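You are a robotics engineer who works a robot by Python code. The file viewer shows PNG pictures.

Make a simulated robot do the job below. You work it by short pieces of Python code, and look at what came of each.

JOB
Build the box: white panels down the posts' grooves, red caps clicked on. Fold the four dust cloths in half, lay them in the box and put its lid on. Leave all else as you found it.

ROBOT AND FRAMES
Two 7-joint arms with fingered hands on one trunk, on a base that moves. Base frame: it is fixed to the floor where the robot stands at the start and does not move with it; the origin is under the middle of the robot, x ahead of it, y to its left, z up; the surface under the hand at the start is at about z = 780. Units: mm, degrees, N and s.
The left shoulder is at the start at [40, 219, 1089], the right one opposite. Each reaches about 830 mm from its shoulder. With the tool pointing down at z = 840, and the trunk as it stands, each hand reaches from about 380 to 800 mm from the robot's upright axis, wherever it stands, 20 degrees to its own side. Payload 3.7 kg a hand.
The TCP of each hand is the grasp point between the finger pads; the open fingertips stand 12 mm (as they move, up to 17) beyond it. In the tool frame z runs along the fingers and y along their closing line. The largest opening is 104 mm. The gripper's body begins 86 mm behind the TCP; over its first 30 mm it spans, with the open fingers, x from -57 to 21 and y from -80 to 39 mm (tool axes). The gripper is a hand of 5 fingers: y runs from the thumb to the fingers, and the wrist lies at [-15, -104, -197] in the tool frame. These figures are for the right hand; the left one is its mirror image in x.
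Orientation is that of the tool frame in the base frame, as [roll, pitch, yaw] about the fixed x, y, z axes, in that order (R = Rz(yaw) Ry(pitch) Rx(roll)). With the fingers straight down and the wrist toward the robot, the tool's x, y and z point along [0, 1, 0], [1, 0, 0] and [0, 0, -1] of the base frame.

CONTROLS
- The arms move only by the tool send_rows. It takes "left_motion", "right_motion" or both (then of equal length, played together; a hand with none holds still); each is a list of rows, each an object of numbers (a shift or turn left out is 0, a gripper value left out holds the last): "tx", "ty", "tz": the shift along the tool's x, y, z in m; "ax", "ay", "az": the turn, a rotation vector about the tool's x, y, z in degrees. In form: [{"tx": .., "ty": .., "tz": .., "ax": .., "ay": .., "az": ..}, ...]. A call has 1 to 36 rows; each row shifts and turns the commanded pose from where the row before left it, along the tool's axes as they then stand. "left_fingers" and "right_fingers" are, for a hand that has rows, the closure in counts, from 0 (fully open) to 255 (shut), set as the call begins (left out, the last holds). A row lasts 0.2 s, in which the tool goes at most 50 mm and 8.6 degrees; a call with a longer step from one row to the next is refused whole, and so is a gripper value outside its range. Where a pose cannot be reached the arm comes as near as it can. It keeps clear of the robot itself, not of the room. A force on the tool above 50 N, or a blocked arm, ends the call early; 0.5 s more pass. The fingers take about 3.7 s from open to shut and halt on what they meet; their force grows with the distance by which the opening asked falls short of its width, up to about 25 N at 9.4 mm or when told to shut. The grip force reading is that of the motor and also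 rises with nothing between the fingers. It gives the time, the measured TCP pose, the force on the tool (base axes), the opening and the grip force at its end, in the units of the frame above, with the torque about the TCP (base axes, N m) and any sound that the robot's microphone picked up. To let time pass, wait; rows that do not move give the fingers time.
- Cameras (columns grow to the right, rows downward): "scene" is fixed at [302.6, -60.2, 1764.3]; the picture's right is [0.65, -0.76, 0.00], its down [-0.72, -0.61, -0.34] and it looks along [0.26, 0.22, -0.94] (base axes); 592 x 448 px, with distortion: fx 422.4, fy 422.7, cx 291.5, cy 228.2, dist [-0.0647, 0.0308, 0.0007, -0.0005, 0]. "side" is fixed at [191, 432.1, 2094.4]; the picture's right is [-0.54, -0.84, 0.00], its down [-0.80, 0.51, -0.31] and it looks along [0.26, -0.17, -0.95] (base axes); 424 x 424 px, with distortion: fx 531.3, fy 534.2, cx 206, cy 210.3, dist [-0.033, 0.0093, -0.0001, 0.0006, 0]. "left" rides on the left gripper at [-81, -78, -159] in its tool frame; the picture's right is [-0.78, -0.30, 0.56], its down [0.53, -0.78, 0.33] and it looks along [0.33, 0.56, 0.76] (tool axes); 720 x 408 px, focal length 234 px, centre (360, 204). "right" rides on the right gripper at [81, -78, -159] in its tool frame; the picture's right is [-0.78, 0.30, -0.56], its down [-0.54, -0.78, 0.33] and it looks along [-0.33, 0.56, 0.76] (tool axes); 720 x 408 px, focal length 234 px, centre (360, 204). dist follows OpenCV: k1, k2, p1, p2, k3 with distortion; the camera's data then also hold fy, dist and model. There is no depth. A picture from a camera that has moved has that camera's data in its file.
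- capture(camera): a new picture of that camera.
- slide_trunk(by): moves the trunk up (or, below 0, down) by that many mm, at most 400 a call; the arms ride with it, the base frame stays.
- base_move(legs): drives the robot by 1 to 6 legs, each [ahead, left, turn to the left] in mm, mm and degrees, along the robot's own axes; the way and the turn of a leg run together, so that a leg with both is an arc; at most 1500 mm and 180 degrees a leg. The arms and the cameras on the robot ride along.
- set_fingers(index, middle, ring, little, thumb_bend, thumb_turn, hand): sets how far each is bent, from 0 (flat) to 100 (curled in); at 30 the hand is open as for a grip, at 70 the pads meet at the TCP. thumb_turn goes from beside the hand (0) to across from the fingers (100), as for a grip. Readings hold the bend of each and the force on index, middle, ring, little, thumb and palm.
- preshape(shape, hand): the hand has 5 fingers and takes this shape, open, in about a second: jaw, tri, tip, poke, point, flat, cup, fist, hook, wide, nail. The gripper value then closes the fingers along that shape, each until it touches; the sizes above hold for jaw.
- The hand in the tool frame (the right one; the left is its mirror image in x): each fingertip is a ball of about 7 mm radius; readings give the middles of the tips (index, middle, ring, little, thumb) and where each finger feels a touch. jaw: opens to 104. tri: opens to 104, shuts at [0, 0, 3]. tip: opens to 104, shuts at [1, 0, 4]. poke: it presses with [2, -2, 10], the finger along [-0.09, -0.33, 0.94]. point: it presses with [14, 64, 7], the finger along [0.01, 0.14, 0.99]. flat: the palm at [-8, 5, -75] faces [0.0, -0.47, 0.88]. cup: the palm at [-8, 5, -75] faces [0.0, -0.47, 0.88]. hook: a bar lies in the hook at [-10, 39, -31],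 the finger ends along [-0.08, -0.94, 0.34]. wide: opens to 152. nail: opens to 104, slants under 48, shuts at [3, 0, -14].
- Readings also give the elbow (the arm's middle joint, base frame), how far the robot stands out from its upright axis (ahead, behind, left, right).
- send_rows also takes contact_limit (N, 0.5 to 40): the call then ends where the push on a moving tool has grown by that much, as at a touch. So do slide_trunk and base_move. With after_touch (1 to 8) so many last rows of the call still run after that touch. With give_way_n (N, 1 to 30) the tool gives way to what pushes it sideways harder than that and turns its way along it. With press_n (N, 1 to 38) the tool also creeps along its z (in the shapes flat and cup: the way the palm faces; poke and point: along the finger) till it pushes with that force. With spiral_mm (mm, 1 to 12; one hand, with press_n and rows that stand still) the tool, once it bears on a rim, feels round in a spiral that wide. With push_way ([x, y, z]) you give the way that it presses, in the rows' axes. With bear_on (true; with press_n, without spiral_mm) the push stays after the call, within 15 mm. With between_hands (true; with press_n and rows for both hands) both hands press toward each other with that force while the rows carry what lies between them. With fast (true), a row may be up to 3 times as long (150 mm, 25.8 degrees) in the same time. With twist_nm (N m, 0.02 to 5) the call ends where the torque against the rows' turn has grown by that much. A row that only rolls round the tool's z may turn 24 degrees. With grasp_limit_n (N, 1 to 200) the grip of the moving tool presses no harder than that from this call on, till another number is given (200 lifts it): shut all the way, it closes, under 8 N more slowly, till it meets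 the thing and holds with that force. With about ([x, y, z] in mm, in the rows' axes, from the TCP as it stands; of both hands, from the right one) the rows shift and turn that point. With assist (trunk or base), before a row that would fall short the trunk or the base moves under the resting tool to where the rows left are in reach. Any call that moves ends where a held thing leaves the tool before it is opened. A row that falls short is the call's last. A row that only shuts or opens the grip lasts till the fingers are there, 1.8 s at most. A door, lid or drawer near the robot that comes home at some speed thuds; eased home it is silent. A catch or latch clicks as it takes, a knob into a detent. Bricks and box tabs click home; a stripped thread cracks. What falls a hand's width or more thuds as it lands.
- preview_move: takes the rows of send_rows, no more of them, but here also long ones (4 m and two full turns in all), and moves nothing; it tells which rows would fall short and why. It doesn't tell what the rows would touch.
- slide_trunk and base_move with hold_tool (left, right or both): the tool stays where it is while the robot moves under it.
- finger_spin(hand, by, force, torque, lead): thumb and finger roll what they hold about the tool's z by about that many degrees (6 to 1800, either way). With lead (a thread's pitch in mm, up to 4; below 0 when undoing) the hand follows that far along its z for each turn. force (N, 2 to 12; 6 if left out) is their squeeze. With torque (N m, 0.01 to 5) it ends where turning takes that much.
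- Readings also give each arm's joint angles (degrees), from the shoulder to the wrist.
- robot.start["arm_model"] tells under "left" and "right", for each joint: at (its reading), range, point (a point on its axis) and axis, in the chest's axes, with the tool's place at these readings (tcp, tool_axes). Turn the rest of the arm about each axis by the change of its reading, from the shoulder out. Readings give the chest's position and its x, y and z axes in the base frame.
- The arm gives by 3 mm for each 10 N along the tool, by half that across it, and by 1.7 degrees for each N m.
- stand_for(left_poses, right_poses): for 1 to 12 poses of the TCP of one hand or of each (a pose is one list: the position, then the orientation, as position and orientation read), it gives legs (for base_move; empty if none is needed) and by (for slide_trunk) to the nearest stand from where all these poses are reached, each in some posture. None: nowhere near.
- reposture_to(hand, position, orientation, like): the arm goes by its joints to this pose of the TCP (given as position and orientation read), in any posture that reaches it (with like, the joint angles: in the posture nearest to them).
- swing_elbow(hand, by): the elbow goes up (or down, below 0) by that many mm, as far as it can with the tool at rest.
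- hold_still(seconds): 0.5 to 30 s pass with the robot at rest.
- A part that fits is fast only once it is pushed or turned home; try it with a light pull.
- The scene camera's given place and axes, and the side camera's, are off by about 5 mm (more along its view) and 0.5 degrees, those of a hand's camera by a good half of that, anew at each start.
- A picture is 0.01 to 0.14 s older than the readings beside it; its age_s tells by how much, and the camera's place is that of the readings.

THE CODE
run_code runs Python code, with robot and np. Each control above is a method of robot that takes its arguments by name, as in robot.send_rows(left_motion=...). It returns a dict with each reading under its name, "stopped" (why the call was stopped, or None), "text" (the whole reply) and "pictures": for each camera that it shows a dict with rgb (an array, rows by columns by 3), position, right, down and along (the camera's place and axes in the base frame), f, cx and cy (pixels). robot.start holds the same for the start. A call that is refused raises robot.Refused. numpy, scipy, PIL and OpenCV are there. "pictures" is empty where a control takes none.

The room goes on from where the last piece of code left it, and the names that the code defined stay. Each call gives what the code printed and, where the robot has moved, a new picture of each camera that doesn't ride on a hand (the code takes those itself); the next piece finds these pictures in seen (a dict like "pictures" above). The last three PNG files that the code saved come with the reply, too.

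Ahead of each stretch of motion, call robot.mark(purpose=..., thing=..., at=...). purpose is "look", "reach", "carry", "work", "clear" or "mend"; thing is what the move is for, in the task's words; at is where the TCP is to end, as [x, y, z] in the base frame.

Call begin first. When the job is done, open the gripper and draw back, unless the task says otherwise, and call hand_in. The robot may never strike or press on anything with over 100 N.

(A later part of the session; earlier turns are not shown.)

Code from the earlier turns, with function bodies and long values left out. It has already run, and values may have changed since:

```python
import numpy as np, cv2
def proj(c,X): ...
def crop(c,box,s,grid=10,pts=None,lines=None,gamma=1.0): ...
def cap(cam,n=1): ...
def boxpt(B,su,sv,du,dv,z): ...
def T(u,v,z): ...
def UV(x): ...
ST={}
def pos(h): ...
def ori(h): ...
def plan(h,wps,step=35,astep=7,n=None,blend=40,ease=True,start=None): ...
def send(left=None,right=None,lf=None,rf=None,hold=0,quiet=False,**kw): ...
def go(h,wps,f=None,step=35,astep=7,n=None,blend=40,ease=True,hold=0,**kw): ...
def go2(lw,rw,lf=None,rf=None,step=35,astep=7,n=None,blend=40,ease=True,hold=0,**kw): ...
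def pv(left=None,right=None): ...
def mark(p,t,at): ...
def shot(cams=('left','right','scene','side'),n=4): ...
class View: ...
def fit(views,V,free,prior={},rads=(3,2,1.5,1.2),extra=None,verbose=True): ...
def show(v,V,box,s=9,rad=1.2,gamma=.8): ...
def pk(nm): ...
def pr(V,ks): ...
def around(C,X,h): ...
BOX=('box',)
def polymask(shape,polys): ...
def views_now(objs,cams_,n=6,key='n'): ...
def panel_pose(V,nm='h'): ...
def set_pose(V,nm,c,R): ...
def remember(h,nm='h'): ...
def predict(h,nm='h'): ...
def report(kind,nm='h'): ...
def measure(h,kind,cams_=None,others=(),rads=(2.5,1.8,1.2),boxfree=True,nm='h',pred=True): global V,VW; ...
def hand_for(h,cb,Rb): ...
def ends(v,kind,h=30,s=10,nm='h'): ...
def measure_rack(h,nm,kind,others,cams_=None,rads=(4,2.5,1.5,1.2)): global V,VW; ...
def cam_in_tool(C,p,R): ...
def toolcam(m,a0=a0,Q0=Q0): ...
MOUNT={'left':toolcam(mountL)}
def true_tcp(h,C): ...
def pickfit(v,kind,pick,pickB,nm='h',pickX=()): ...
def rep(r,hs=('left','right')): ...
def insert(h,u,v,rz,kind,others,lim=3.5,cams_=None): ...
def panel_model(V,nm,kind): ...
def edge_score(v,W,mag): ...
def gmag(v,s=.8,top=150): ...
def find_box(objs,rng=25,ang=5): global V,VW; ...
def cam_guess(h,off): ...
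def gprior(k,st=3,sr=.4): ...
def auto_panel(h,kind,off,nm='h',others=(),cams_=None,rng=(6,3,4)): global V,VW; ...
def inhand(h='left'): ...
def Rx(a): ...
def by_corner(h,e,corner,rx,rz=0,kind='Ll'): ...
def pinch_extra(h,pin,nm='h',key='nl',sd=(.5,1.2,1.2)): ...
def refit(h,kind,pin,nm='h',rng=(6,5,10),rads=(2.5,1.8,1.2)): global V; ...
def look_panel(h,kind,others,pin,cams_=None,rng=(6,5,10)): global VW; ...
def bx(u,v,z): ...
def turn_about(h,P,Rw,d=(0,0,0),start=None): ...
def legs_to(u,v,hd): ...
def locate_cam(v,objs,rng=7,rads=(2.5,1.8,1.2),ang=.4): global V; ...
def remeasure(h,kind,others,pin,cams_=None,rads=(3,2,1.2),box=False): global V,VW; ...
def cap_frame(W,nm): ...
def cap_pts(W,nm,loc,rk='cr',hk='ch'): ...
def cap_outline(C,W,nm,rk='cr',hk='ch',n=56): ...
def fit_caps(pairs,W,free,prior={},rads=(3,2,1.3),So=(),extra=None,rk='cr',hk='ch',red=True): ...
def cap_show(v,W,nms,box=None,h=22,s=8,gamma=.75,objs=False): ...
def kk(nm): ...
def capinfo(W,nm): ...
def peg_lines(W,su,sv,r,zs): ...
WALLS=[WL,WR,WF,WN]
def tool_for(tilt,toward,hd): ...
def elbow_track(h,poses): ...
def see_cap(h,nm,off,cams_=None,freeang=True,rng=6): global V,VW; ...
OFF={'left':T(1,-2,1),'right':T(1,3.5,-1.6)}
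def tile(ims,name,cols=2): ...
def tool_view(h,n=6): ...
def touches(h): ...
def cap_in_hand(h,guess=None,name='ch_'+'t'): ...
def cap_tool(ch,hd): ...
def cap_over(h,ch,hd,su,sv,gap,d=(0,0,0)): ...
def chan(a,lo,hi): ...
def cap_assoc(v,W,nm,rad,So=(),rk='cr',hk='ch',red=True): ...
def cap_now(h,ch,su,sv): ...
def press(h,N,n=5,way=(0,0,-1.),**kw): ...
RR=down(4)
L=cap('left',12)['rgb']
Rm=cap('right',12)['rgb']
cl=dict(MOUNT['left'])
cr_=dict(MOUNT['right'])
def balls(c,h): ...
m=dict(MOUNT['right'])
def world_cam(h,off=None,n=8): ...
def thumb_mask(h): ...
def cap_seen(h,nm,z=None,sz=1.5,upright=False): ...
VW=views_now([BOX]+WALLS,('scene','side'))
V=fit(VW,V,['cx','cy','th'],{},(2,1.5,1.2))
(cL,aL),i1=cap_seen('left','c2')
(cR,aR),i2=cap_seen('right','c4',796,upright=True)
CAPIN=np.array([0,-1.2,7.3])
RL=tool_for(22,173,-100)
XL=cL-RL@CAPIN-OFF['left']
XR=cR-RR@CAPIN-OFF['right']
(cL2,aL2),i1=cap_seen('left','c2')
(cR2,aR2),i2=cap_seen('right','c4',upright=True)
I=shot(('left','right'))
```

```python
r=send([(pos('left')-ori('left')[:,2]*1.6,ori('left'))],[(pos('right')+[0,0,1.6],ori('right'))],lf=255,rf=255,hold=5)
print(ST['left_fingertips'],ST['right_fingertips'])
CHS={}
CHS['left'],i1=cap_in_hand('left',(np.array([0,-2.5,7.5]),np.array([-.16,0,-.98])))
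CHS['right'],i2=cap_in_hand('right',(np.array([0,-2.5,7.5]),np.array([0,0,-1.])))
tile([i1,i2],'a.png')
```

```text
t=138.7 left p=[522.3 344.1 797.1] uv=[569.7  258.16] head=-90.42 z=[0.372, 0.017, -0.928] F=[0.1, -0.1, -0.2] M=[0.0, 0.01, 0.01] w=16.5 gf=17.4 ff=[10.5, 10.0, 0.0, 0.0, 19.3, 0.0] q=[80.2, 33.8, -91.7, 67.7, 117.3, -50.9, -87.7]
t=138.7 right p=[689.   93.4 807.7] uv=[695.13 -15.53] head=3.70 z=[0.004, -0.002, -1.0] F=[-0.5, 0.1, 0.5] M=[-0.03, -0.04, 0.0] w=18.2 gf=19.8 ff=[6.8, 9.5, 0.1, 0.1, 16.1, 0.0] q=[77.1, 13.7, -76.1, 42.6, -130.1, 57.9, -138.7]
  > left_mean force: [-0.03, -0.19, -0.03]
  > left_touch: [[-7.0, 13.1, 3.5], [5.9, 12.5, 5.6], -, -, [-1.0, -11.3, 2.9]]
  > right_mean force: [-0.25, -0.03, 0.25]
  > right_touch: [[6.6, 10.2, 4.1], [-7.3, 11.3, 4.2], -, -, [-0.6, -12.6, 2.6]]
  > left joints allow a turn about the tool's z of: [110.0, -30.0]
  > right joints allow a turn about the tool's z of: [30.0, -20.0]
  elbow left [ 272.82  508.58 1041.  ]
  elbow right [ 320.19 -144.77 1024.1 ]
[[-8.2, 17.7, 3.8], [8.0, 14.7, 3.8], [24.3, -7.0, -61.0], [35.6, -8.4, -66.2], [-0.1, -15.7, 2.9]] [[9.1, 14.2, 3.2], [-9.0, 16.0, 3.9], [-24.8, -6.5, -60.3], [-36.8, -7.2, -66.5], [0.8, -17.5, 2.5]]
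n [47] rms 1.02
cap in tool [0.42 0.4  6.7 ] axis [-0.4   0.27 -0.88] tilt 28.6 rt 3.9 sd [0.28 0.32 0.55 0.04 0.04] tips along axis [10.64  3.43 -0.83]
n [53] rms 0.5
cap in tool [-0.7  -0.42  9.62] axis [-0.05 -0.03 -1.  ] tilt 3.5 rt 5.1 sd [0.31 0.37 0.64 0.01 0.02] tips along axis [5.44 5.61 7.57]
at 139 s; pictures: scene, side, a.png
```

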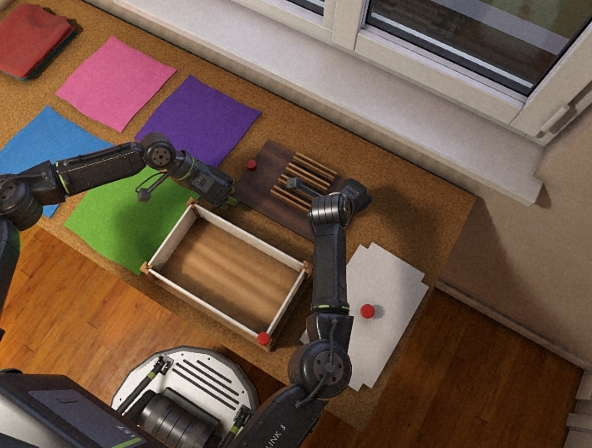

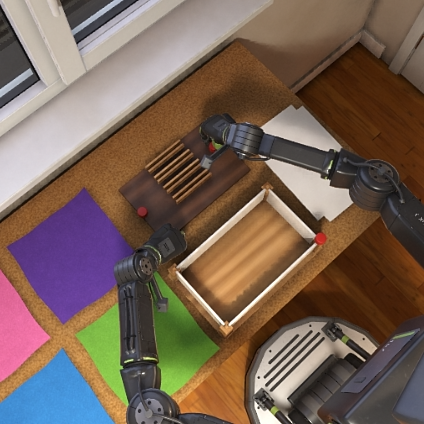

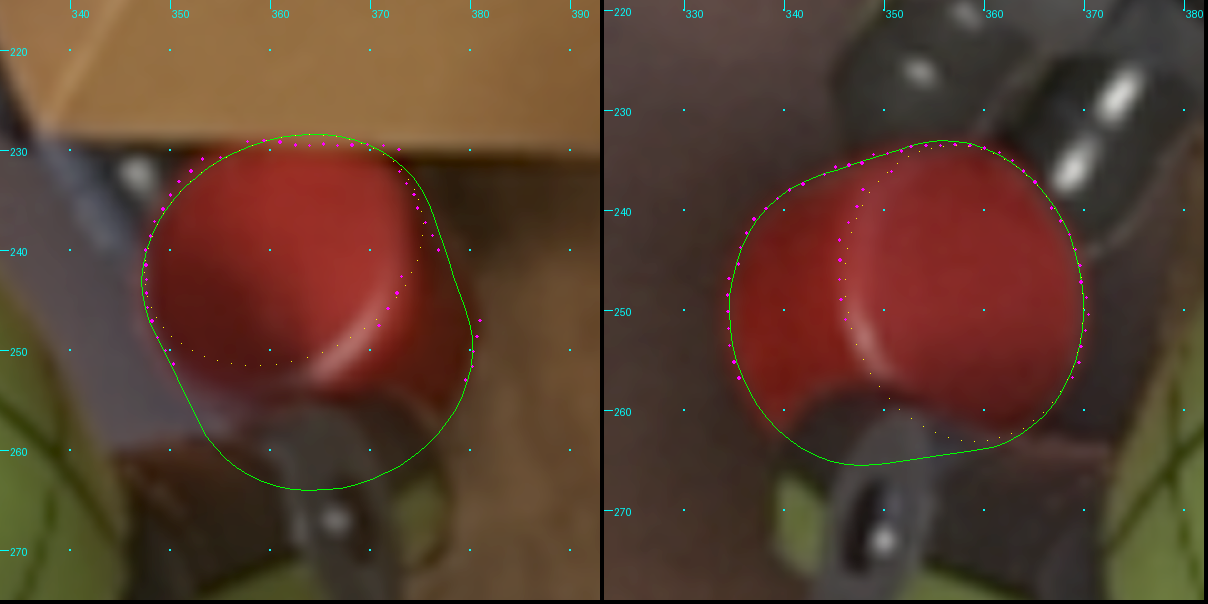

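```python
a=np.array([-.15,.05,-.98]);CHS['left']=(np.array([0,-.5,8.5]),a/np.linalg.norm(a))
CHS['right']=(CHS['right'][0],np.array([0,0,-1.]))
OFF['left']=T(0.5,-1,1)
XL,RL=cap_over('left',CHS['left'],-80,-1,1,28); XR,RR=cap_over('right',CHS['right'],4,1,-1,28)
pl=pos('left');pr_=pos('right')
PL=plan('left',[(pl+[0,0,14],None)],n=2,ease=False); PR=plan('right',[(pr_+[0,0,14],None)],n=2,ease=False)
PL2=plan('left',[(pl+[0,0,135],None),(XL,RL)],step=36,start=PL[-1],blend=30)
PR+=plan('right',[(pr_+[-20,0,120],None),(XR,RR)],n=len(PL2),start=PR[-1],blend=45);PL+=PL2
print(len(PL)); print(elbow_track('left',PL)[::2]);print(elbow_track('right',PR)[::2]); pv(PL,PR)
for (x,R),(y,Q) in zip(PL,PR): print(UV(x),UV(y))
```

```text
14
[[ 274.59  507.14 1043.89    0.     80.44   33.66  -91.51   67.33  117.66  -51.6   -87.85]
 [ 274.41  510.   1054.54    0.     82.63   34.26  -91.4    68.57  117.74  -53.02  -86.06]
 [ 273.97  514.22 1085.19    0.     89.     35.16  -90.55   70.42  118.59  -57.92  -81.71]
 [ 260.07  533.21 1108.52    0.     94.16   39.34  -90.82   78.11  119.99  -61.94  -72.7 ]
 [ 232.29  565.15 1110.7     0.     95.35   46.95  -92.68   91.6   121.26  -62.23  -61.45]
 [ 202.49  591.81 1109.88    0.     96.05   54.15  -94.29  103.47  123.1   -62.44  -51.87]
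 [ 173.11  612.51 1106.72    0.     96.19   60.65  -95.72  113.27  124.96  -62.43  -44.49]]
[[ 323.58 -144.47 1025.72    0.     77.42   13.48  -76.03   42.31 -129.83   58.48 -138.92]
 [ 324.08 -149.82 1032.95    0.     78.72   14.46  -75.74   44.63 -129.47   60.68 -138.51]
 [ 324.33 -163.21 1052.16    0.     82.17   16.91  -74.88   50.69 -128.37   66.56 -137.32]
 [ 319.6  -187.19 1068.11    0.     84.98   21.37  -74.02   61.37 -127.47   73.75 -133.71]
 [ 304.18 -227.11 1062.85    0.     83.66   29.06  -73.96   79.17 -128.16   79.8  -125.53]
 [ 287.62 -257.57 1056.78    0.     81.99   35.25  -73.85   94.06 -128.65   84.49 -118.36]
 [ 273.08 -279.12 1052.9     0.     80.66   39.87  -73.67  105.86 -128.78   88.36 -112.48]]
every row is in reach
[569.7  258.16 804.1 ] [695.13 -15.53 814.7 ]
[569.7  258.16 811.1 ] [695.13 -15.53 821.7 ]
[569.7  258.16 825.  ] [693.26 -15.24 831.71]
[569.7  258.16 852.8 ] [689.53 -14.65 851.72]
[569.7  258.16 887.55] [684.87 -13.91 876.73]
[564.62 258.69 921.3 ] [677.95 -13.3  901.11]
[533.89 261.88 928.96] [660.71 -13.38 919.22]
[499.46 265.47 925.94] [636.06 -14.28 924.36]
[465.03 269.05 922.92] [610.71 -15.48 922.54]
[430.59 272.63 919.9 ] [585.36 -16.68 920.51]
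[396.16 276.22 916.88] [560.02 -17.89 918.49]
[361.73 279.8  913.86] [534.67 -19.09 916.46]
[334.18 282.67 911.44] [514.4  -20.05 914.84]
[320.41 284.1  910.23] [504.26 -20.53 914.03]
at 139 s; pictures: scene, side
```

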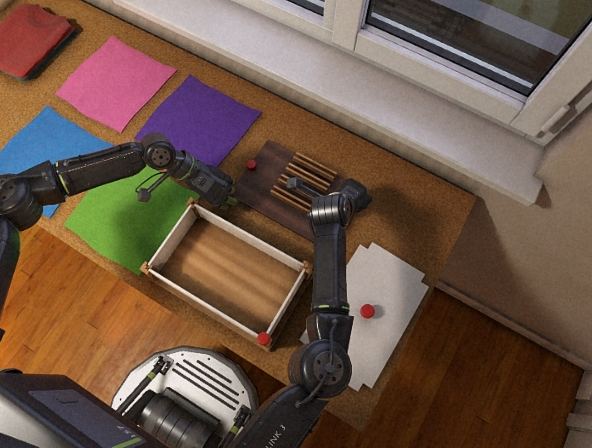

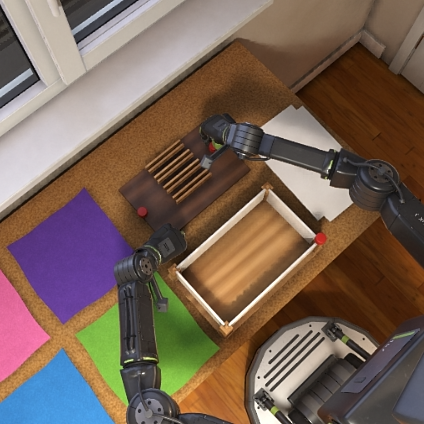

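```python
mark('carry','red caps',XL)
r=send(PL,PR)
print(ST['left_fingertips'],ST['right_fingertips'])
ims=[]
for h,su,sv in(('left',-1,1),('right',1,-1)):
    CHS[h],im=cap_in_hand(h,CHS[h]); ims.append(im)
    pt,Rt=see_cap(h,'c3',OFF[h],(h,)); cap_now(h,CHS[h],su,sv)
    ims.append(show(VW[0],V,around(VW[0].C(V),boxpt(V,su,sv,0,0,865),50),6))
tile(ims,'a.png')
```

```text
t=142.1 left p=[271.6 330.8 909.8] uv=[320.   284.24] head=-80.04 z=[-0.142, -0.077, -0.987] F=[-0.1, 0.1, -0.1] M=[0.0, -0.02, 0.01] w=16.5 gf=17.3 ff=[8.7, 8.7, 0.0, 0.1, 16.2, 0.0] q=[95.7, 62.1, -95.4, 115.4, 125.2, -62.6, -42.9]
t=142.1 right p=[500.7  57.5 913.1] uv=[503.53 -21.53] head=3.80 z=[0.0, -0.003, -1.0] F=[0.3, -0.3, -0.2] M=[0.03, 0.05, 0.04] w=15.5 gf=24.7 ff=[11.0, 16.7, 0.0, 0.0, 23.7, 0.0] q=[79.8, 40.9, -73.0, 108.6, -129.3, 89.5, -111.3]
  > left_touch: [[-7.3, 12.2, 4.4], [6.1, 11.3, 4.9], -, -, [-1.7, -12.4, 3.0]]
  > right_touch: [[6.0, 10.0, 3.0], [-8.9, 12.7, 3.8], -, -, [-1.7, -12.9, 2.9]]
  > left joints allow a turn about the tool's z of: [150.0, -210.0]
  > right joints allow a turn about the tool's z of: [300.0, -40.0]
  elbow left [ 165.95  617.54 1104.9 ]
  elbow right [ 266.96 -283.35 1052.1 ]
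[[-8.1, 15.7, 4.6], [8.0, 14.7, 3.8], [24.9, -3.7, -65.3], [37.5, -5.9, -70.7], [-0.9, -17.4, 3.7]] [[9.5, 13.1, 4.0], [-10.7, 15.2, 4.4], [-25.3, -4.1, -66.4], [-36.9, -5.1, -71.4], [0.8, -17.5, 2.5]]
n [54] rms 0.6
cap in tool [-0.34  0.05  5.98] axis [-0.2   0.05 -0.98] tilt 11.9 rt 4.7 sd [0.26 0.35 0.59 0.01 0.02] tips along axis [3.75 1.28 1.39]
n [415] rms 0.52
left true-told UV [ 0.61 -0.83 -0.29] [-0.02 -0.03  0.13]
cap in tool (world model) [265.36 146.08  86.54]
  underside rel. post (box axes) [ 0.19 -0.08 28.86] axis [-0.046, -0.003, 0.999]
n [54] rms 0.72
cap in tool [-2.73  0.43 11.25] axis [-0.03 -0.04 -1.  ] tilt 2.9 rt 5.0 sd [0.28 0.33 0.58 0.01 0.03] tips along axis [6.35 6.46 9.38]
n [236] rms 0.42
right true-told UV [ 1.48  3.01 -0.05] [0.19 0.16 0.15]
cap in tool (world model) [159.6   53.94 121.67]
  underside rel. post (box axes) [ 0.75 -3.42 27.  ] axis [-0.044, -0.021, 0.999]
at 142 s; pictures: scene, side, a.png
```

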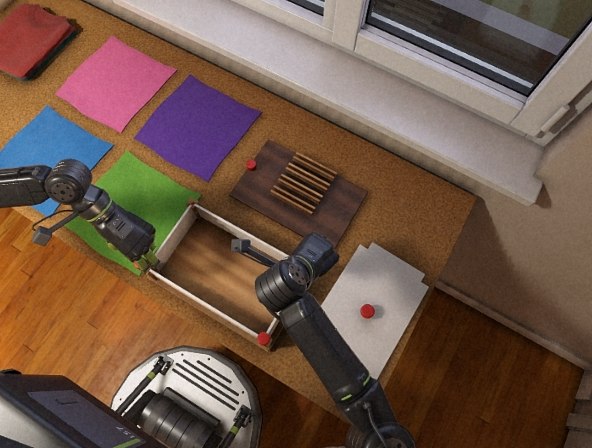

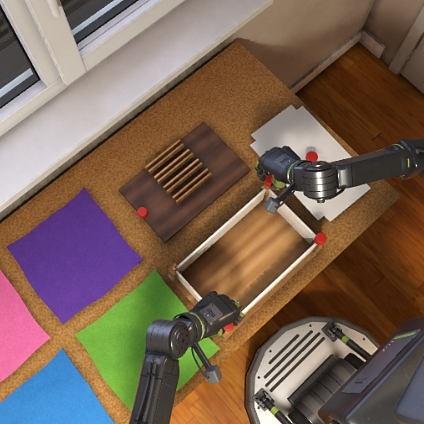

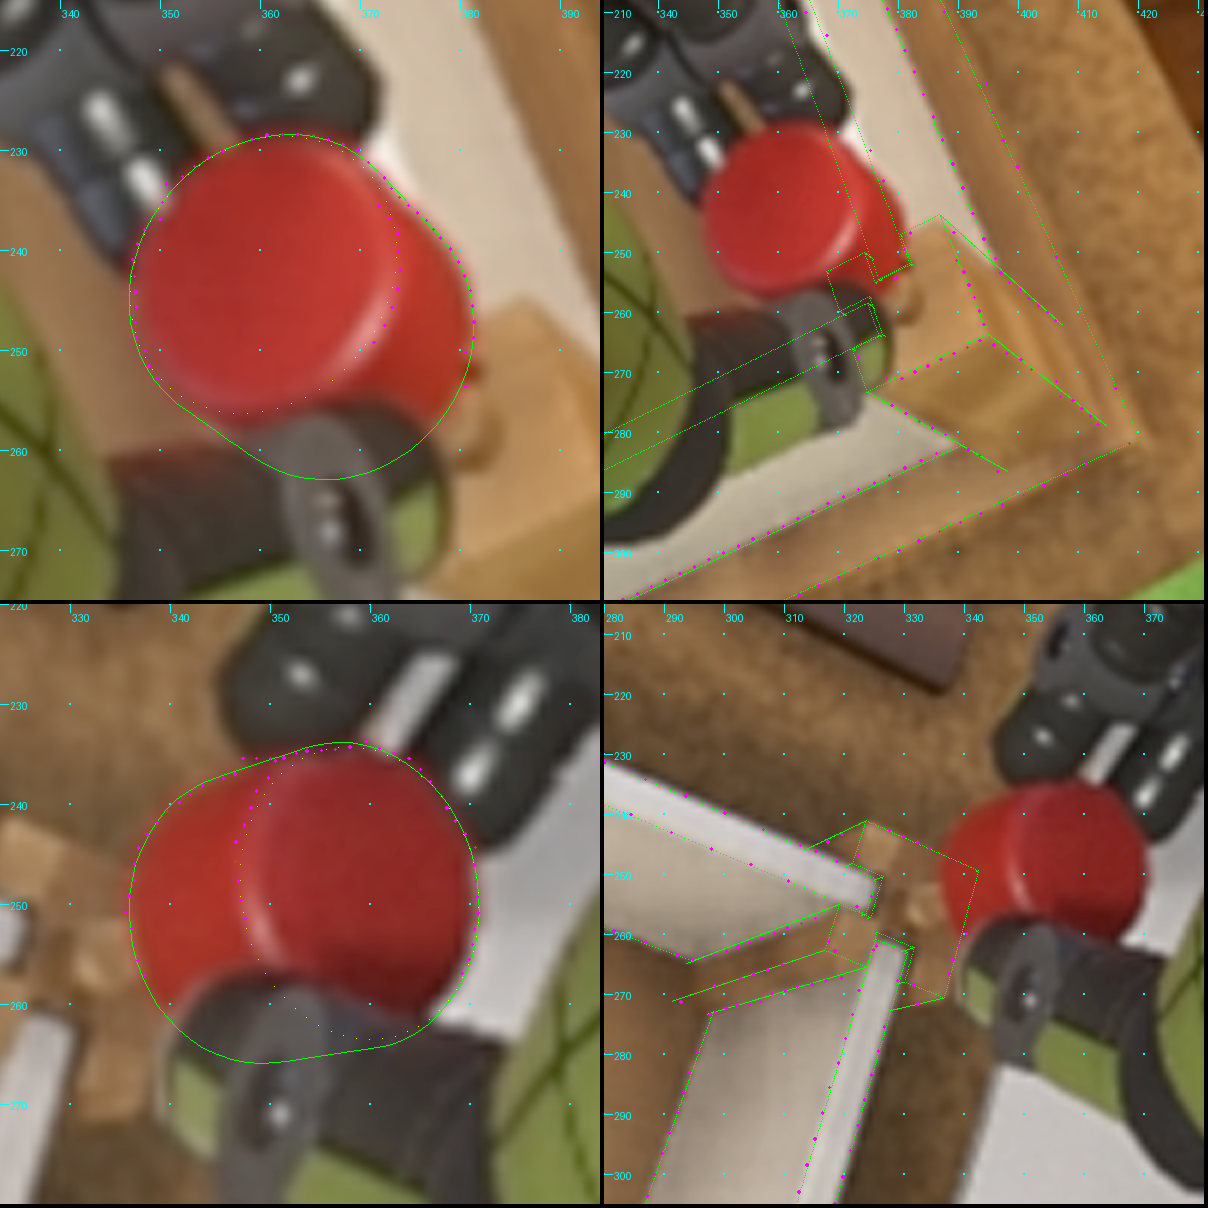

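```python
a=np.array([-.18,.05,-.98]);CHS['left']=(CHS['left'][0],a/np.linalg.norm(a))
a=np.array([-.02,-.02,-1]);CHS['right']=(np.array([-2.3,0.,10.4]),a/np.linalg.norm(a))
L1,RL=cap_over('left',CHS['left'],-80,-1,1,13); R1,RR=cap_over('right',CHS['right'],4,1,-1,13)
mark('carry','red caps',L1-[0,0,11])
go2([(L1,RL)],[(R1,RR)],step=8,quiet=True)
ims=[]
for h,su,sv in(('left',-1,1),('right',1,-1)):
    cap_now(h,CHS[h],su,sv)
    c_,im=cap_in_hand(h,CHS[h]); ims.append(im)
    pt,Rt=see_cap(h,'c3',OFF[h],(h,)); cap_now(h,c_,su,sv)
    ims.append(show(VW[0],V,around(VW[0].C(V),boxpt(V,su,sv,0,0,865),50),6))
print(ST['left_fingertips'],ST['right_fingertips'])
tile(ims,'a.png')
```

```text
underside rel. post (box axes) [-0.16  0.93 12.87] axis [-0.005, -0.004, 1.0]
n [55] rms 0.55
cap in tool [-0.38  0.03  5.8 ] axis [-0.2   0.05 -0.98] tilt 12.0 rt 4.7 sd [0.25 0.33 0.57 0.01 0.02] tips along axis [3.52 1.02 2.02]
n [409] rms 0.47
left true-told UV [ 0.5  -0.83 -0.43] [-0.04 -0.22  0.16]
cap in tool (world model) [262.65 150.67  65.29]
  underside rel. post (box axes) [-0.07  0.96 12.92] axis [-0.026, -0.004, 1.0]
  underside rel. post (box axes) [ 0.2   0.27 13.37] axis [-0.006, -0.004, 1.0]
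n [54] rms 0.75
cap in tool [-2.66  0.41 11.54] axis [-0.05 -0.02 -1.  ] tilt 3.3 rt 5.3 sd [0.3  0.35 0.6  0.01 0.03] tips along axis [6.6  7.85 9.23]
n [231] rms 0.4
right true-told UV [1.36 3.35 0.42] [0.24 0.25 0.18]
cap in tool (world model) [156.43  57.2  105.03]
  underside rel. post (box axes) [ 0.5   0.51 12.72] axis [-0.012, -0.036, 0.999]
[[-8.1, 15.7, 4.6], [8.0, 14.7, 3.8], [24.9, -3.7, -65.3], [37.5, -5.9, -70.7], [-0.7, -17.5, 2.9]] [[9.5, 13.1, 4.0], [-9.9, 16.7, 3.7], [-25.3, -4.1, -66.4], [-36.9, -5.1, -71.4], [0.8, -17.5, 2.5]]
at 143 s; pictures: scene, side, a.png
```

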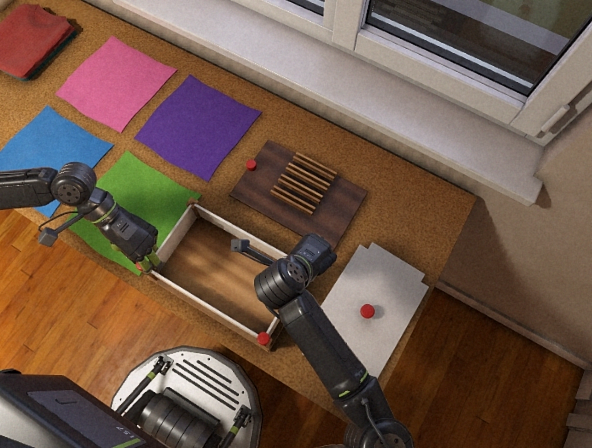

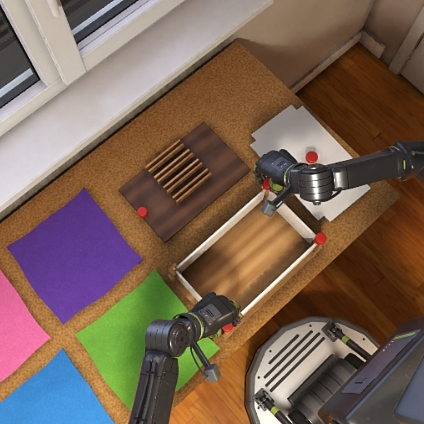

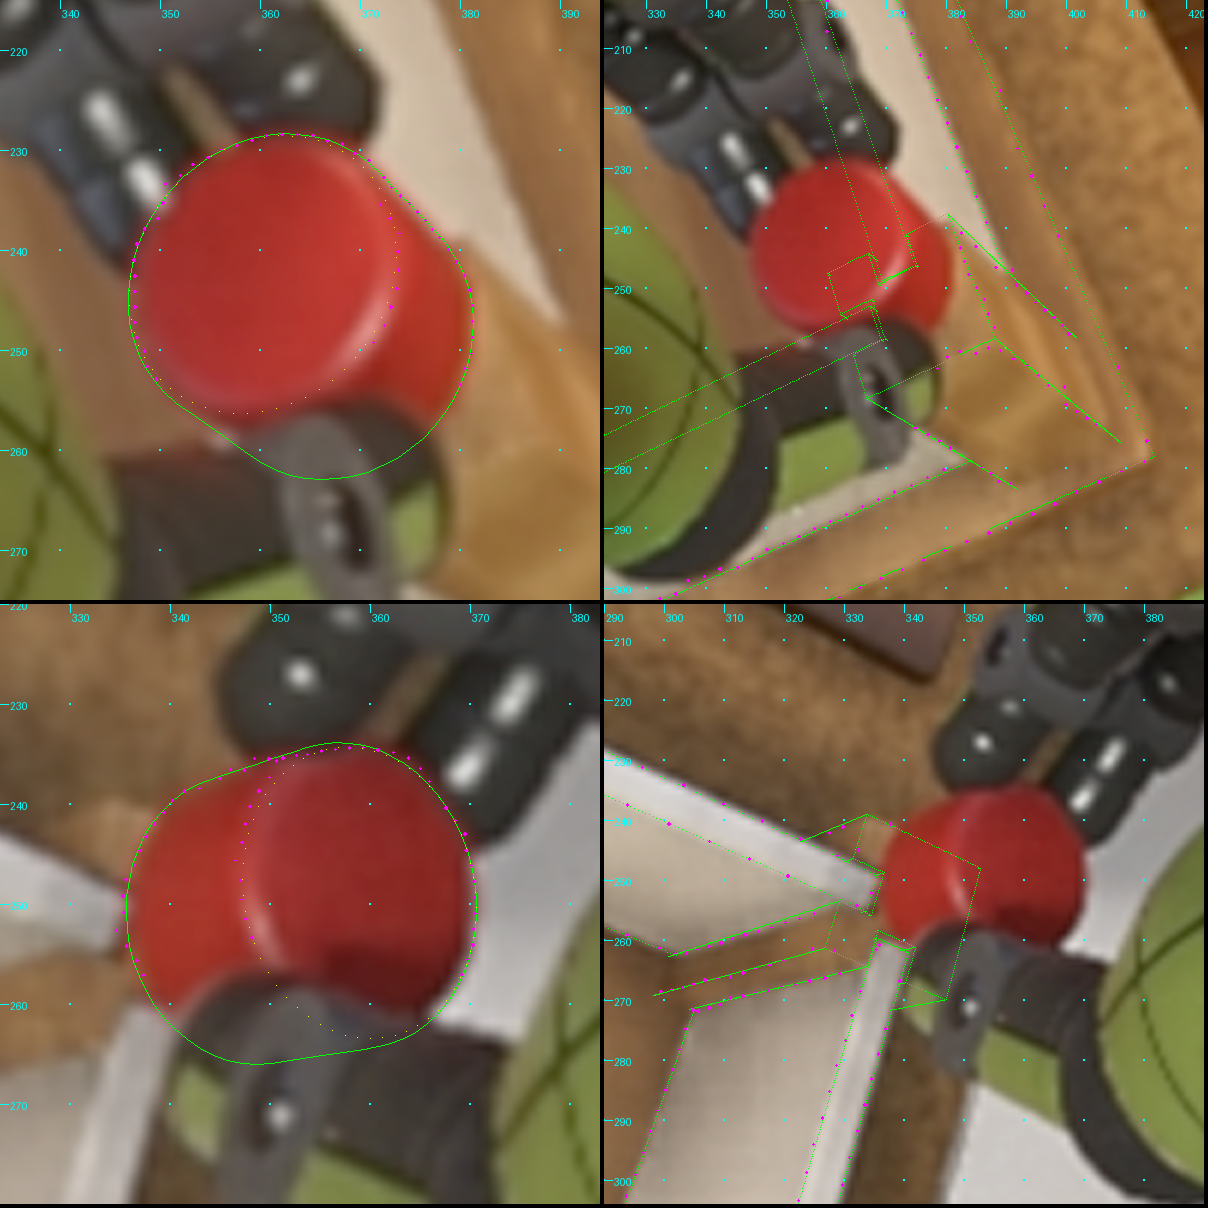

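```python
L0=pos('left')+bx(0.1,-.9,-11.5); R0=pos('right')+bx(-.3,-.4,-11.5)
r=go2([(L0,None)],[(R0,None)],n=6,ease=False,contact_limit=3)
ims=[]
for h,su,sv in(('left',-1,1),('right',1,-1)):
    cap_now(h,CHS[h],su,sv)
    c_,im=cap_in_hand(h,CHS[h]); ims.append(im)
    pt,Rt=see_cap(h,'c3',OFF[h],(h,)); cap_now(h,c_,su,sv)
    ims.append(show(VW[0],V,around(VW[0].C(V),boxpt(V,su,sv,0,0,865),50),6))
print(ST['left_fingertips'],ST['right_fingertips'])
tile(ims,'a.png')
```

```text
STOPPED: stopped in row 5 (left hand): the force on the tool changed by as much as was asked; the commanded pose now lies on the row's line, as far along as the tool got
t=144.6 left p=[272.5 330.7 888.2] uv=[320.88 284.  ] head=-79.53 z=[-0.164, -0.077, -0.983] F=[-0.1, 0.0, 1.2] M=[0.03, 0.03, -0.02] w=16.2 gf=21.4 ff=[9.9, 10.4, 0.0, 0.0, 19.8, 0.1] q=[92.8, 61.4, -96.3, 114.4, 123.8, -61.2, -43.6]
t=144.6 right p=[500.6  61.  892.3] uv=[503.98 -18.06] head=4.28 z=[-0.016, -0.017, -1.0] F=[-0.6, -0.2, -0.8] M=[0.01, -0.04, 0.03] w=14.9 gf=25.1 ff=[8.2, 16.5, 0.0, 0.0, 24.4, 0.0] q=[78.2, 40.1, -74.5, 107.4, -130.6, 88.1, -111.5]
  > left_touch: [[-7.4, 12.0, 4.8], [5.7, 12.0, 4.9], -, -, [0.1, -12.3, 2.1]]
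  > right_touch: [[6.0, 10.1, 2.5], [-8.5, 12.5, 3.4], -, -, [-0.4, -11.7, 3.6]]
  > left joints allow a turn about the tool's z of: [150.0, -210.0]
  > right joints allow a turn about the tool's z of: [300.0, -40.0]
  > stopped in row 5 (left hand): the force on the tool changed by as much as was asked; the commanded pose now lies on the row's line, as far along as the tool got
  elbow left [ 169.22  615.2  1096.9 ]
  elbow right [ 267.7  -279.32 1044.  ]
  underside rel. post (box axes) [ 0.42 -0.31  7.14] axis [-0.005, -0.004, 1.0]
n [55] rms 0.61
cap in tool [-0.65  0.16  5.44] axis [-0.19  0.06 -0.98] tilt 11.5 rt 4.7 sd [0.25 0.33 0.56 0.01 0.02] tips along axis [3.88 0.81 1.46]
n [403] rms 0.5
left true-told UV [ 0.5  -0.96 -0.47] [-0.08 -0.23  0.16]
cap in tool (world model) [261.01 149.53  59.88]
  underside rel. post (box axes) [ 0.32 -0.44  7.69] axis [-0.016, -0.013, 1.0]
  underside rel. post (box axes) [0.22 0.59 7.54] axis [-0.003, -0.004, 1.0]
n [55] rms 0.72
cap in tool [-2.96  0.34 11.23] axis [-0.02 -0.01 -1.  ] tilt 1.3 rt 4.9 sd [0.29 0.33 0.59 0.01 0.03] tips along axis [7.91 7.41 8.27]
n [227] rms 0.43
right true-told UV [1.31 3.46 0.48] [0.17 0.18 0.19]
cap in tool (world model) [156.39  57.19  98.47]
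  underside rel. post (box axes) [ 0.38 -0.03  6.78] axis [0.002, -0.002, 1.0]
[[-8.8, 15.6, 4.0], [8.0, 14.7, 3.8], [24.9, -3.7, -65.3], [37.5, -5.9, -70.7], [-0.7, -17.5, 2.9]] [[9.9, 12.9, 2.9], [-9.8, 15.2, 3.7], [-25.3, -4.1, -66.4], [-36.9, -5.1, -71.4], [-0.9, -17.4, 3.2]]
at 145 s; pictures: scene, side, a.png
```

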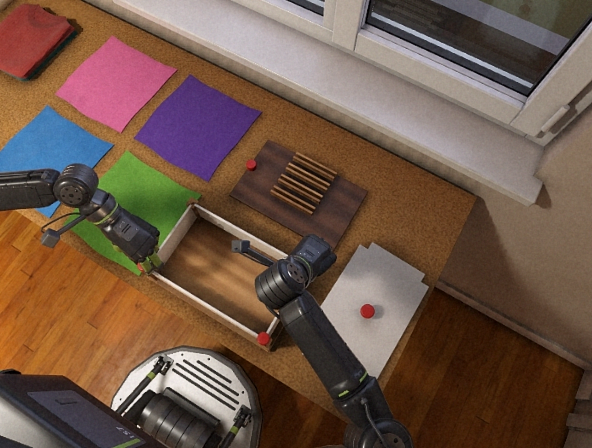

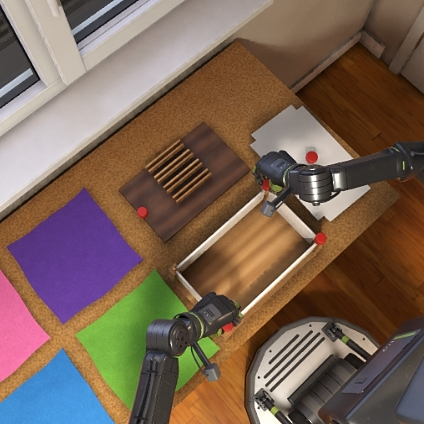

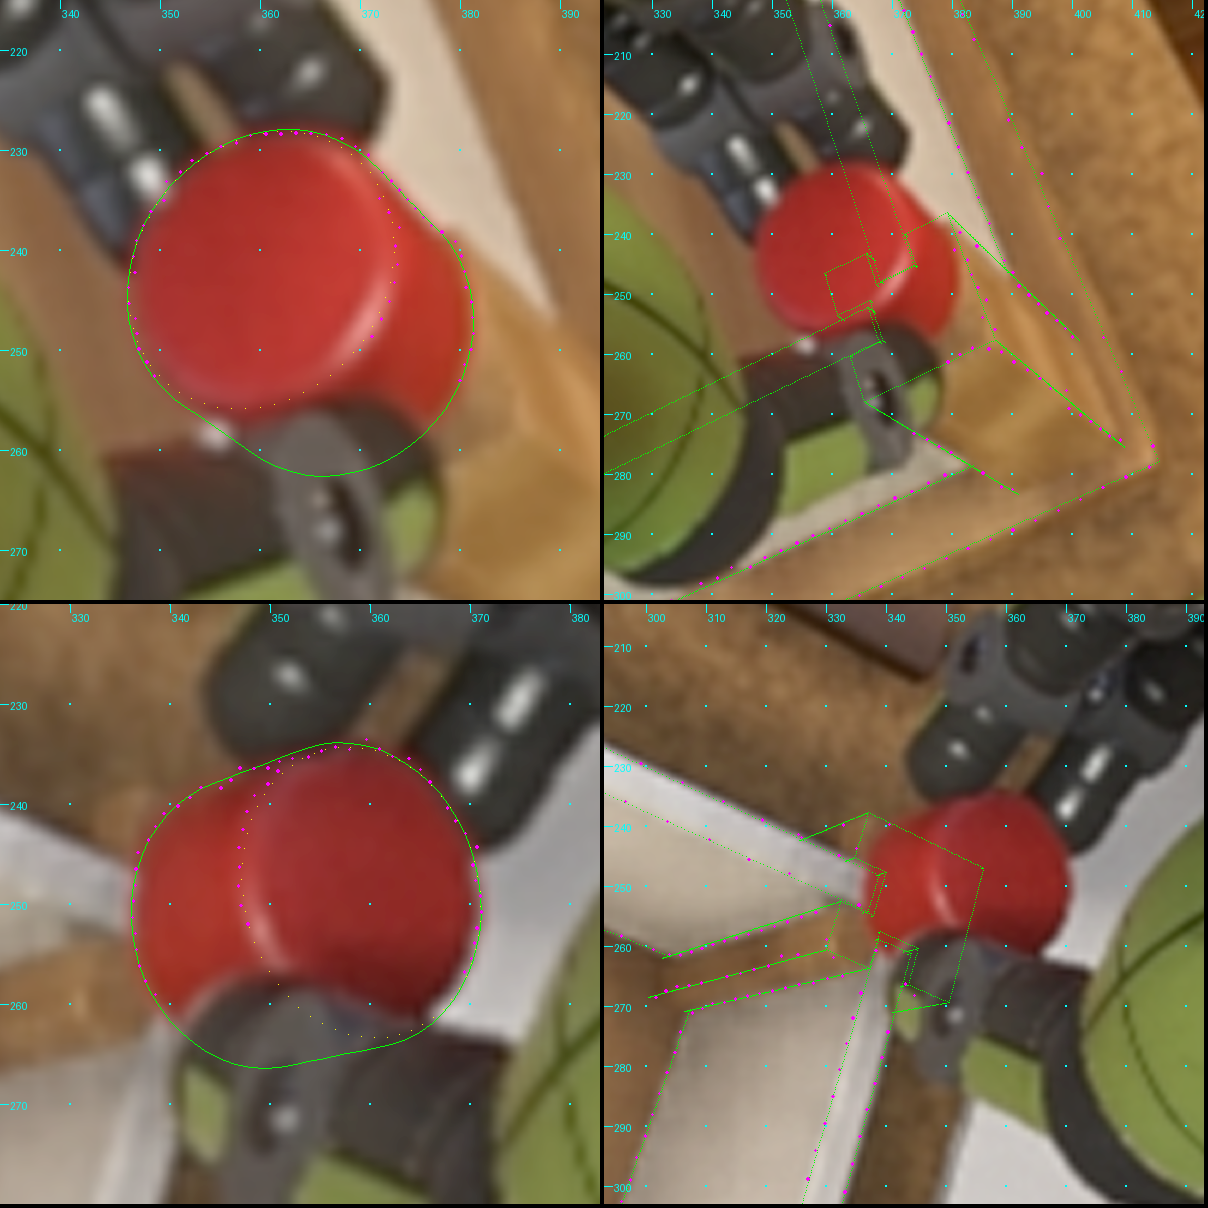

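```python
def cap_check(h,su,sv,name='a.png'):
    cap_now(h,CHS[h],su,sv)
    c_,im=cap_in_hand(h,CHS[h])
    pt,Rt=see_cap(h,'c3',OFF[h],(h,)); cap_now(h,c_,su,sv); print(ST[h+'_fingertips'])
    tile([im,show(VW[0],V,around(VW[0].C(V),boxpt(V,su,sv,0,0,872),30),10)],name); return c_
mark('work','red cap',pos('right')-[0,0,7])
r=go('right',[(pos('right')+bx(-.2,-.2,-7),None)],n=4,ease=False,contact_limit=4)
c_=cap_check('right',1,-1)
```

```text
t=145.8 right p=[500.   62.1 886.2] uv=[503.56 -16.88] head=4.39 z=[-0.014, -0.017, -1.0] F=[-0.9, 1.0, 1.8] M=[0.04, 0.0, 0.02] w=16.5 gf=25.2 ff=[9.0, 10.8, 0.1, 0.1, 23.5, 0.1] q=[77.6, 40.1, -74.9, 107.6, -131.4, 87.5, -111.1]
  > left_touch: [[-6.3, 12.0, 4.0], [6.3, 12.2, 6.0], -, -, [-0.9, -12.1, 3.3]]
  > right_touch: [[4.8, 10.8, 4.1], [-12.5, 9.6, 2.0], -, -, [-0.6, -11.7, 3.3]]
  > right joints allow a turn about the tool's z of: [300.0, -40.0]
  elbow right [ 267.52 -279.19 1040.9 ]
  underside rel. post (box axes) [-0.19  1.88  1.51] axis [-0.005, -0.004, 1.0]
n [50] rms 0.59
cap in tool [-4.56  0.2  10.75] axis [-0.02 -0.04 -1.  ] tilt 2.3 rt 4.7 sd [0.29 0.34 0.6  0.01 0.02] tips along axis [7.47 8.2  8.14]
n [220] rms 0.42
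right true-told UV [1.07 3.56 0.7 ] [0.24 0.18 0.15]
cap in tool (world model) [154.93  57.83  92.86]
  underside rel. post (box axes) [-0.32 -0.32  1.41] axis [-0.02, -0.001, 1.0]
[[7.5, 12.9, 2.6], [-15.6, 12.9, 2.3], [-25.3, -4.1, -66.4], [-36.9, -5.1, -71.4], [-0.1, -16.3, 3.1]]
at 146 s; pictures: scene, side, a.png
```

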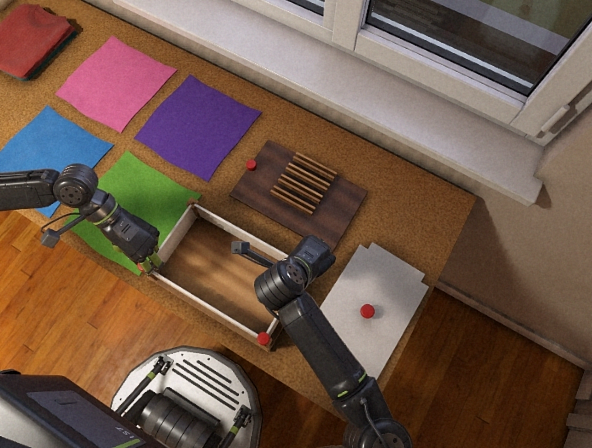

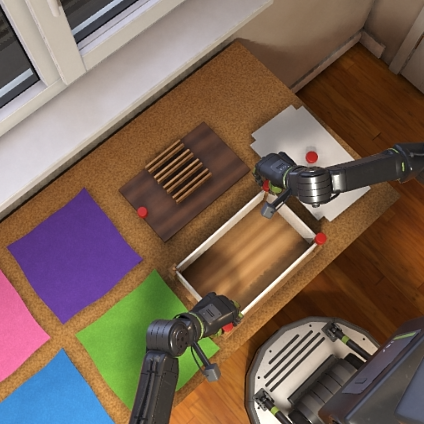

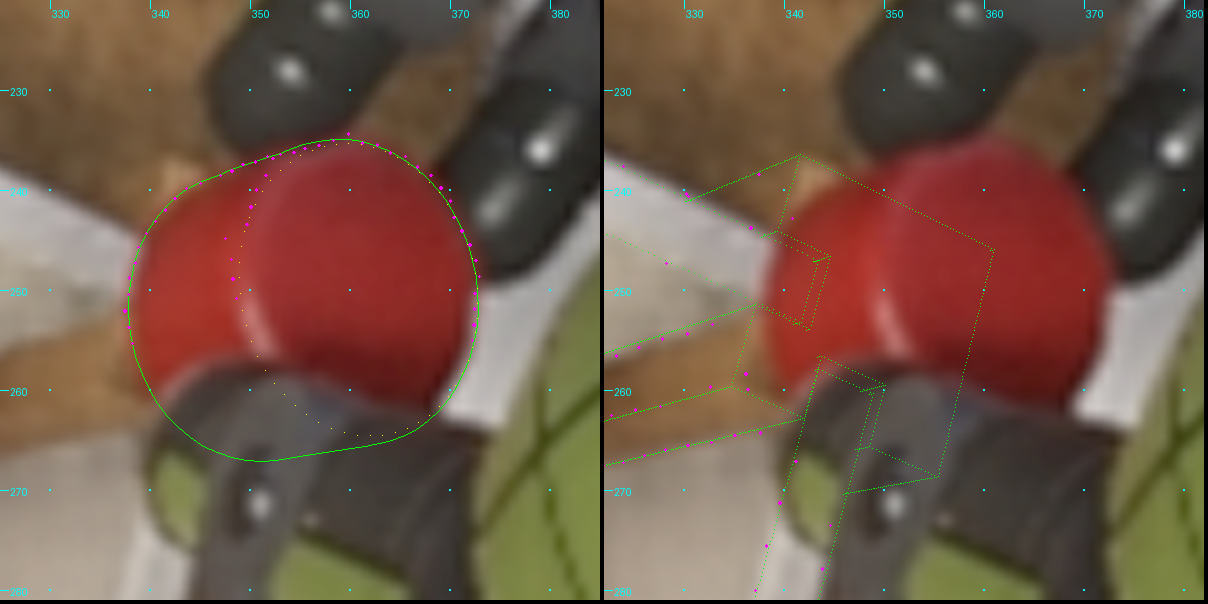

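```python
CHS['right']=c_
r=press('right',35,6)
c_=cap_check('right',1,-1)
```

```text
t=147.2 right p=[501.1  61.2 881.8] uv=[504.5  -17.94] head=4.20 z=[0.009, -0.008, -1.0] F=[-1.7, -2.9, 32.6] M=[-0.02, -0.01, -0.02] w=16.5 gf=25.1 ff=[17.0, 21.2, 0.1, 0.0, 29.3, 0.1] q=[76.6, 40.4, -75.3, 107.5, -133.3, 86.0, -110.5]
  > left_mean force: [0.04, -0.02, 0.07]
  > left_touch: [[-8.2, 11.3, 3.5], [6.6, 12.4, 6.2], -, -, [-0.8, -12.3, 2.7]]
  > right_mean force: [-1.21, -2.01, 21.39]
  > right_touch: [[5.2, 9.2, 3.0], [-8.4, 10.0, 1.6], -, -, [0.6, -14.1, 2.3]]
  > right joints allow a turn about the tool's z of: [300.0, -40.0]
  > heard: snap
  elbow right [ 265.31 -280.96 1037.  ]
  underside rel. post (box axes) [ 1.1  -1.31 -3.01] axis [-0.045, -0.005, 0.999]
n [50] rms 0.57
cap in tool [-3.02 -1.06  7.41] axis [-0.02 -0.03 -1.  ] tilt 1.9 rt 4.9 sd [0.28 0.34 0.57 0.01 0.02] tips along axis [3.74 5.17 4.11]
n [216] rms 0.41
right true-told UV [0.95 3.76 1.15] [0.22 0.24 0.17]
cap in tool (world model) [155.24  54.27  91.28]
  underside rel. post (box axes) [-0.2   0.58  0.75] axis [-0.038, -0.004, 0.999]
[[7.9, 12.6, 3.1], [-9.7, 14.8, 1.9], [-25.3, -4.1, -66.4], [-36.9, -5.1, -71.4], [2.1, -18.0, 3.7]]
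at 147 s; pictures: scene, side, a.png
```

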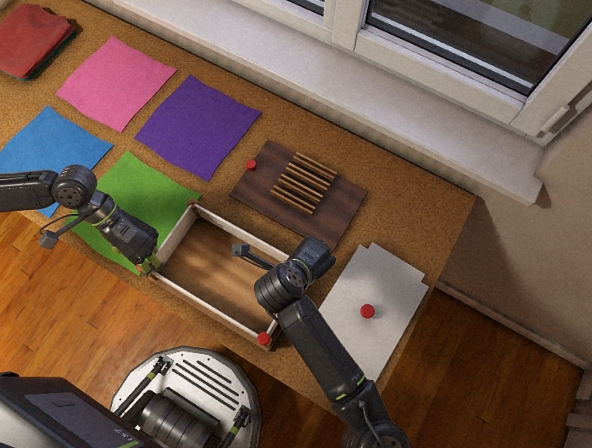

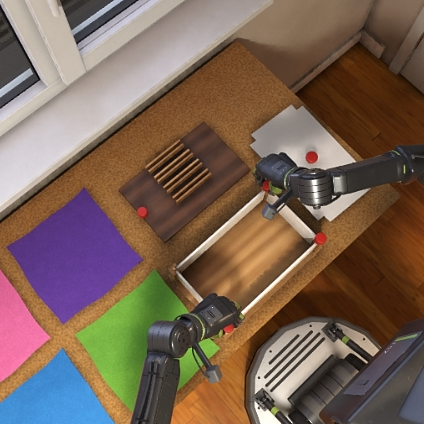

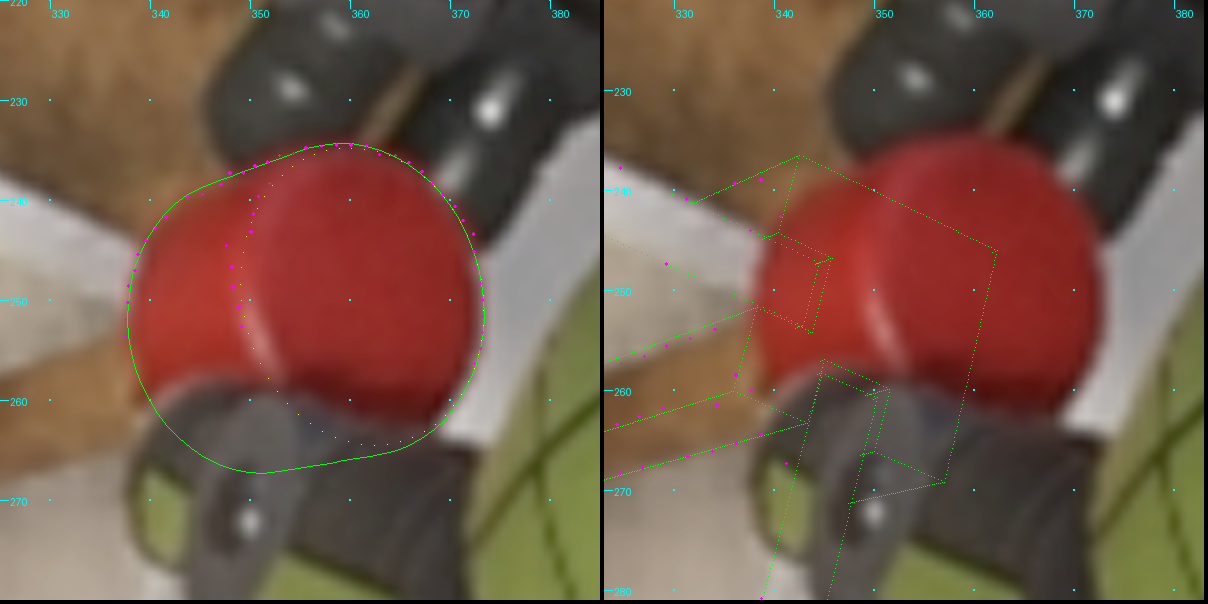

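```python
CHS['right']=c_
mark('work','red cap',pos('left')-[0,0,8])
r=press('left',35,4,spiral_mm=3)
c_=cap_check('left',-1,1); print(ST['right_force'])
```

```text
STOPPED: stopped in row 4 (left hand): it sank and bears again, or is held from two sides; the commanded pose is now the measured one
t=155.1 left p=[273.9 333.4 873.6] uv=[322.68 286.45] head=-79.90 z=[-0.133, -0.06, -0.989] F=[-1.1, -0.3, 3.5] M=[0.03, -0.03, 0.05] w=9.2 gf=24.7 ff=[12.9, 10.9, 0.0, 0.1, 19.1, 0.0] q=[90.0, 61.7, -95.1, 114.9, 120.4, -60.0, -44.3]
  > left_mean force: [-0.22, 0.64, 15.57]
  > left_touch: [[-10.1, 13.0, 11.0], [8.7, -0.2, 4.6], -, -, [-1.0, -7.7, 3.6]]
  > right_mean force: [-0.83, -2.31, 31.43]
  > right_touch: [[4.9, 9.8, 2.8], [-8.1, 11.6, 2.8], -, -, [0.7, -12.4, 3.0]]
  > left joints allow a turn about the tool's z of: [160.0, -180.0]
  > the left tool went since the first touch: [4.2, 3.3, -12.8]
  > stopped in row 4 (left hand): it sank and bears again, or is held from two sides; the commanded pose is now the measured one
  elbow left [ 167.59  616.37 1088.2 ]
  underside rel. post (box axes) [ 2.81  2.13 -7.54] axis [-0.04, -0.014, 0.999]
n [12] rms 1.63
cap in tool [-1.59  4.06  6.1 ] axis [-0.21 -0.02 -0.98] tilt 12.5 rt 0.0 sd [0.84 0.99 1.38 0.03 0.16] tips along axis [4.28 4.91 5.94]
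n [413] rms 0.52
left true-told UV [-3.55 -0.25  1.58] [ 0.32 -0.41 -0.01]
cap in tool (world model) [260.09 152.41  54.77]
  underside rel. post (box axes) [-2.13 -1.8  -5.25] axis [-0.075, 0.06, 0.995]
[[-8.9, 13.1, 3.1], [9.4, 1.8, -1.3], [24.7, -4.0, -64.2], [36.8, -5.7, -69.6], [-4.3, -7.8, 0.9]]
[-0.7, -0.6, 6.2]
at 155 s; pictures: scene, side, a.png
```

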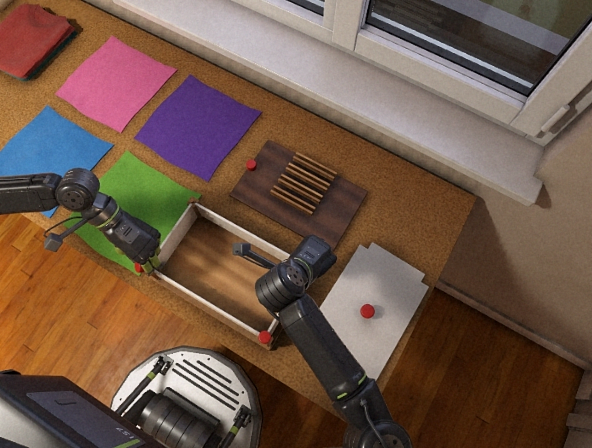

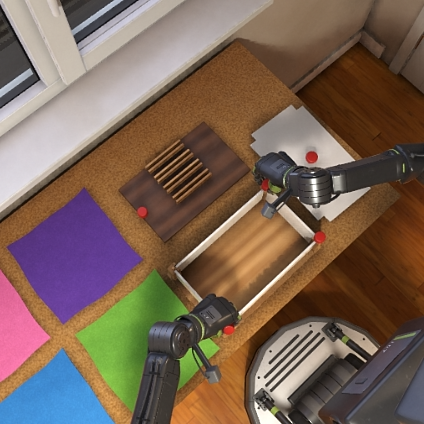

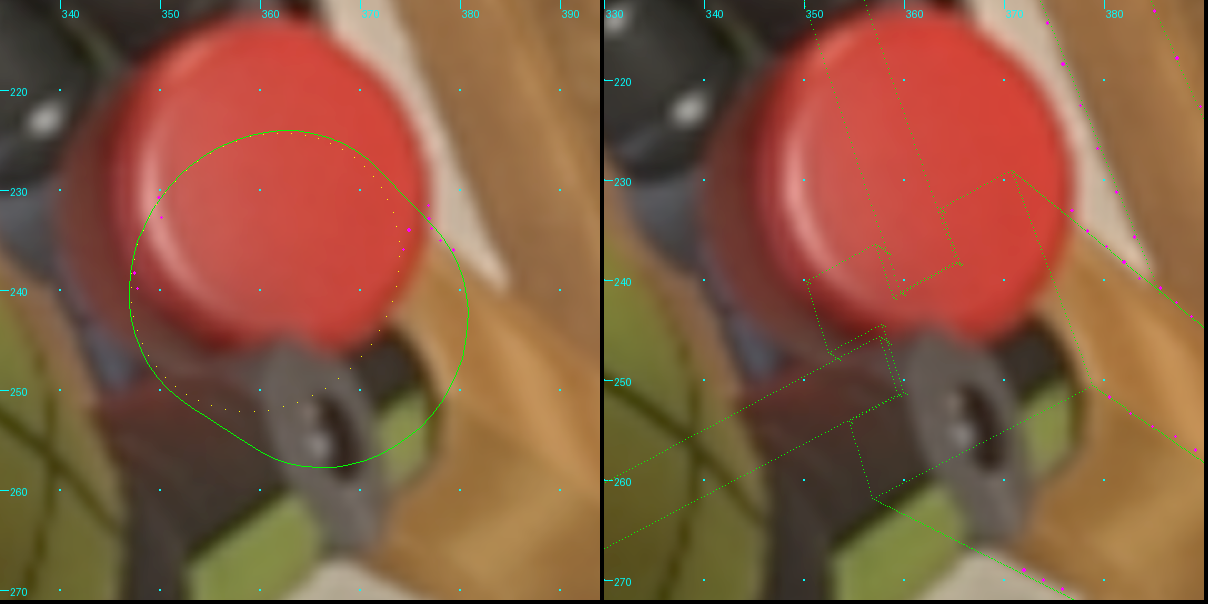

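```python
c=cap('left',16); 
I=shot(('scene','side','right'),8)
NL=boxpt(V,-1,1,0,0,V['zt'])
VF=views_now([BOX]+WALLS,('scene','side'),8)
ims=[crop(c,(290,160,420,300),7,gamma=.7)]+[crop(v.C(V),around(v.C(V),NL+[0,0,15],25),19,gamma=.7) for v in VF]+[crop(I['right'],(0,0,720,408),1.3,grid=0)]
tile(ims,'a.png')
print(LAST['text'])
```

```text
Traceback (most recent call last):
  File "code104", line 7, in <module>
    print(LAST['text'])
          ^^^^
NameError: name 'LAST' is not defined
at 155 s; pictures: a.png
```

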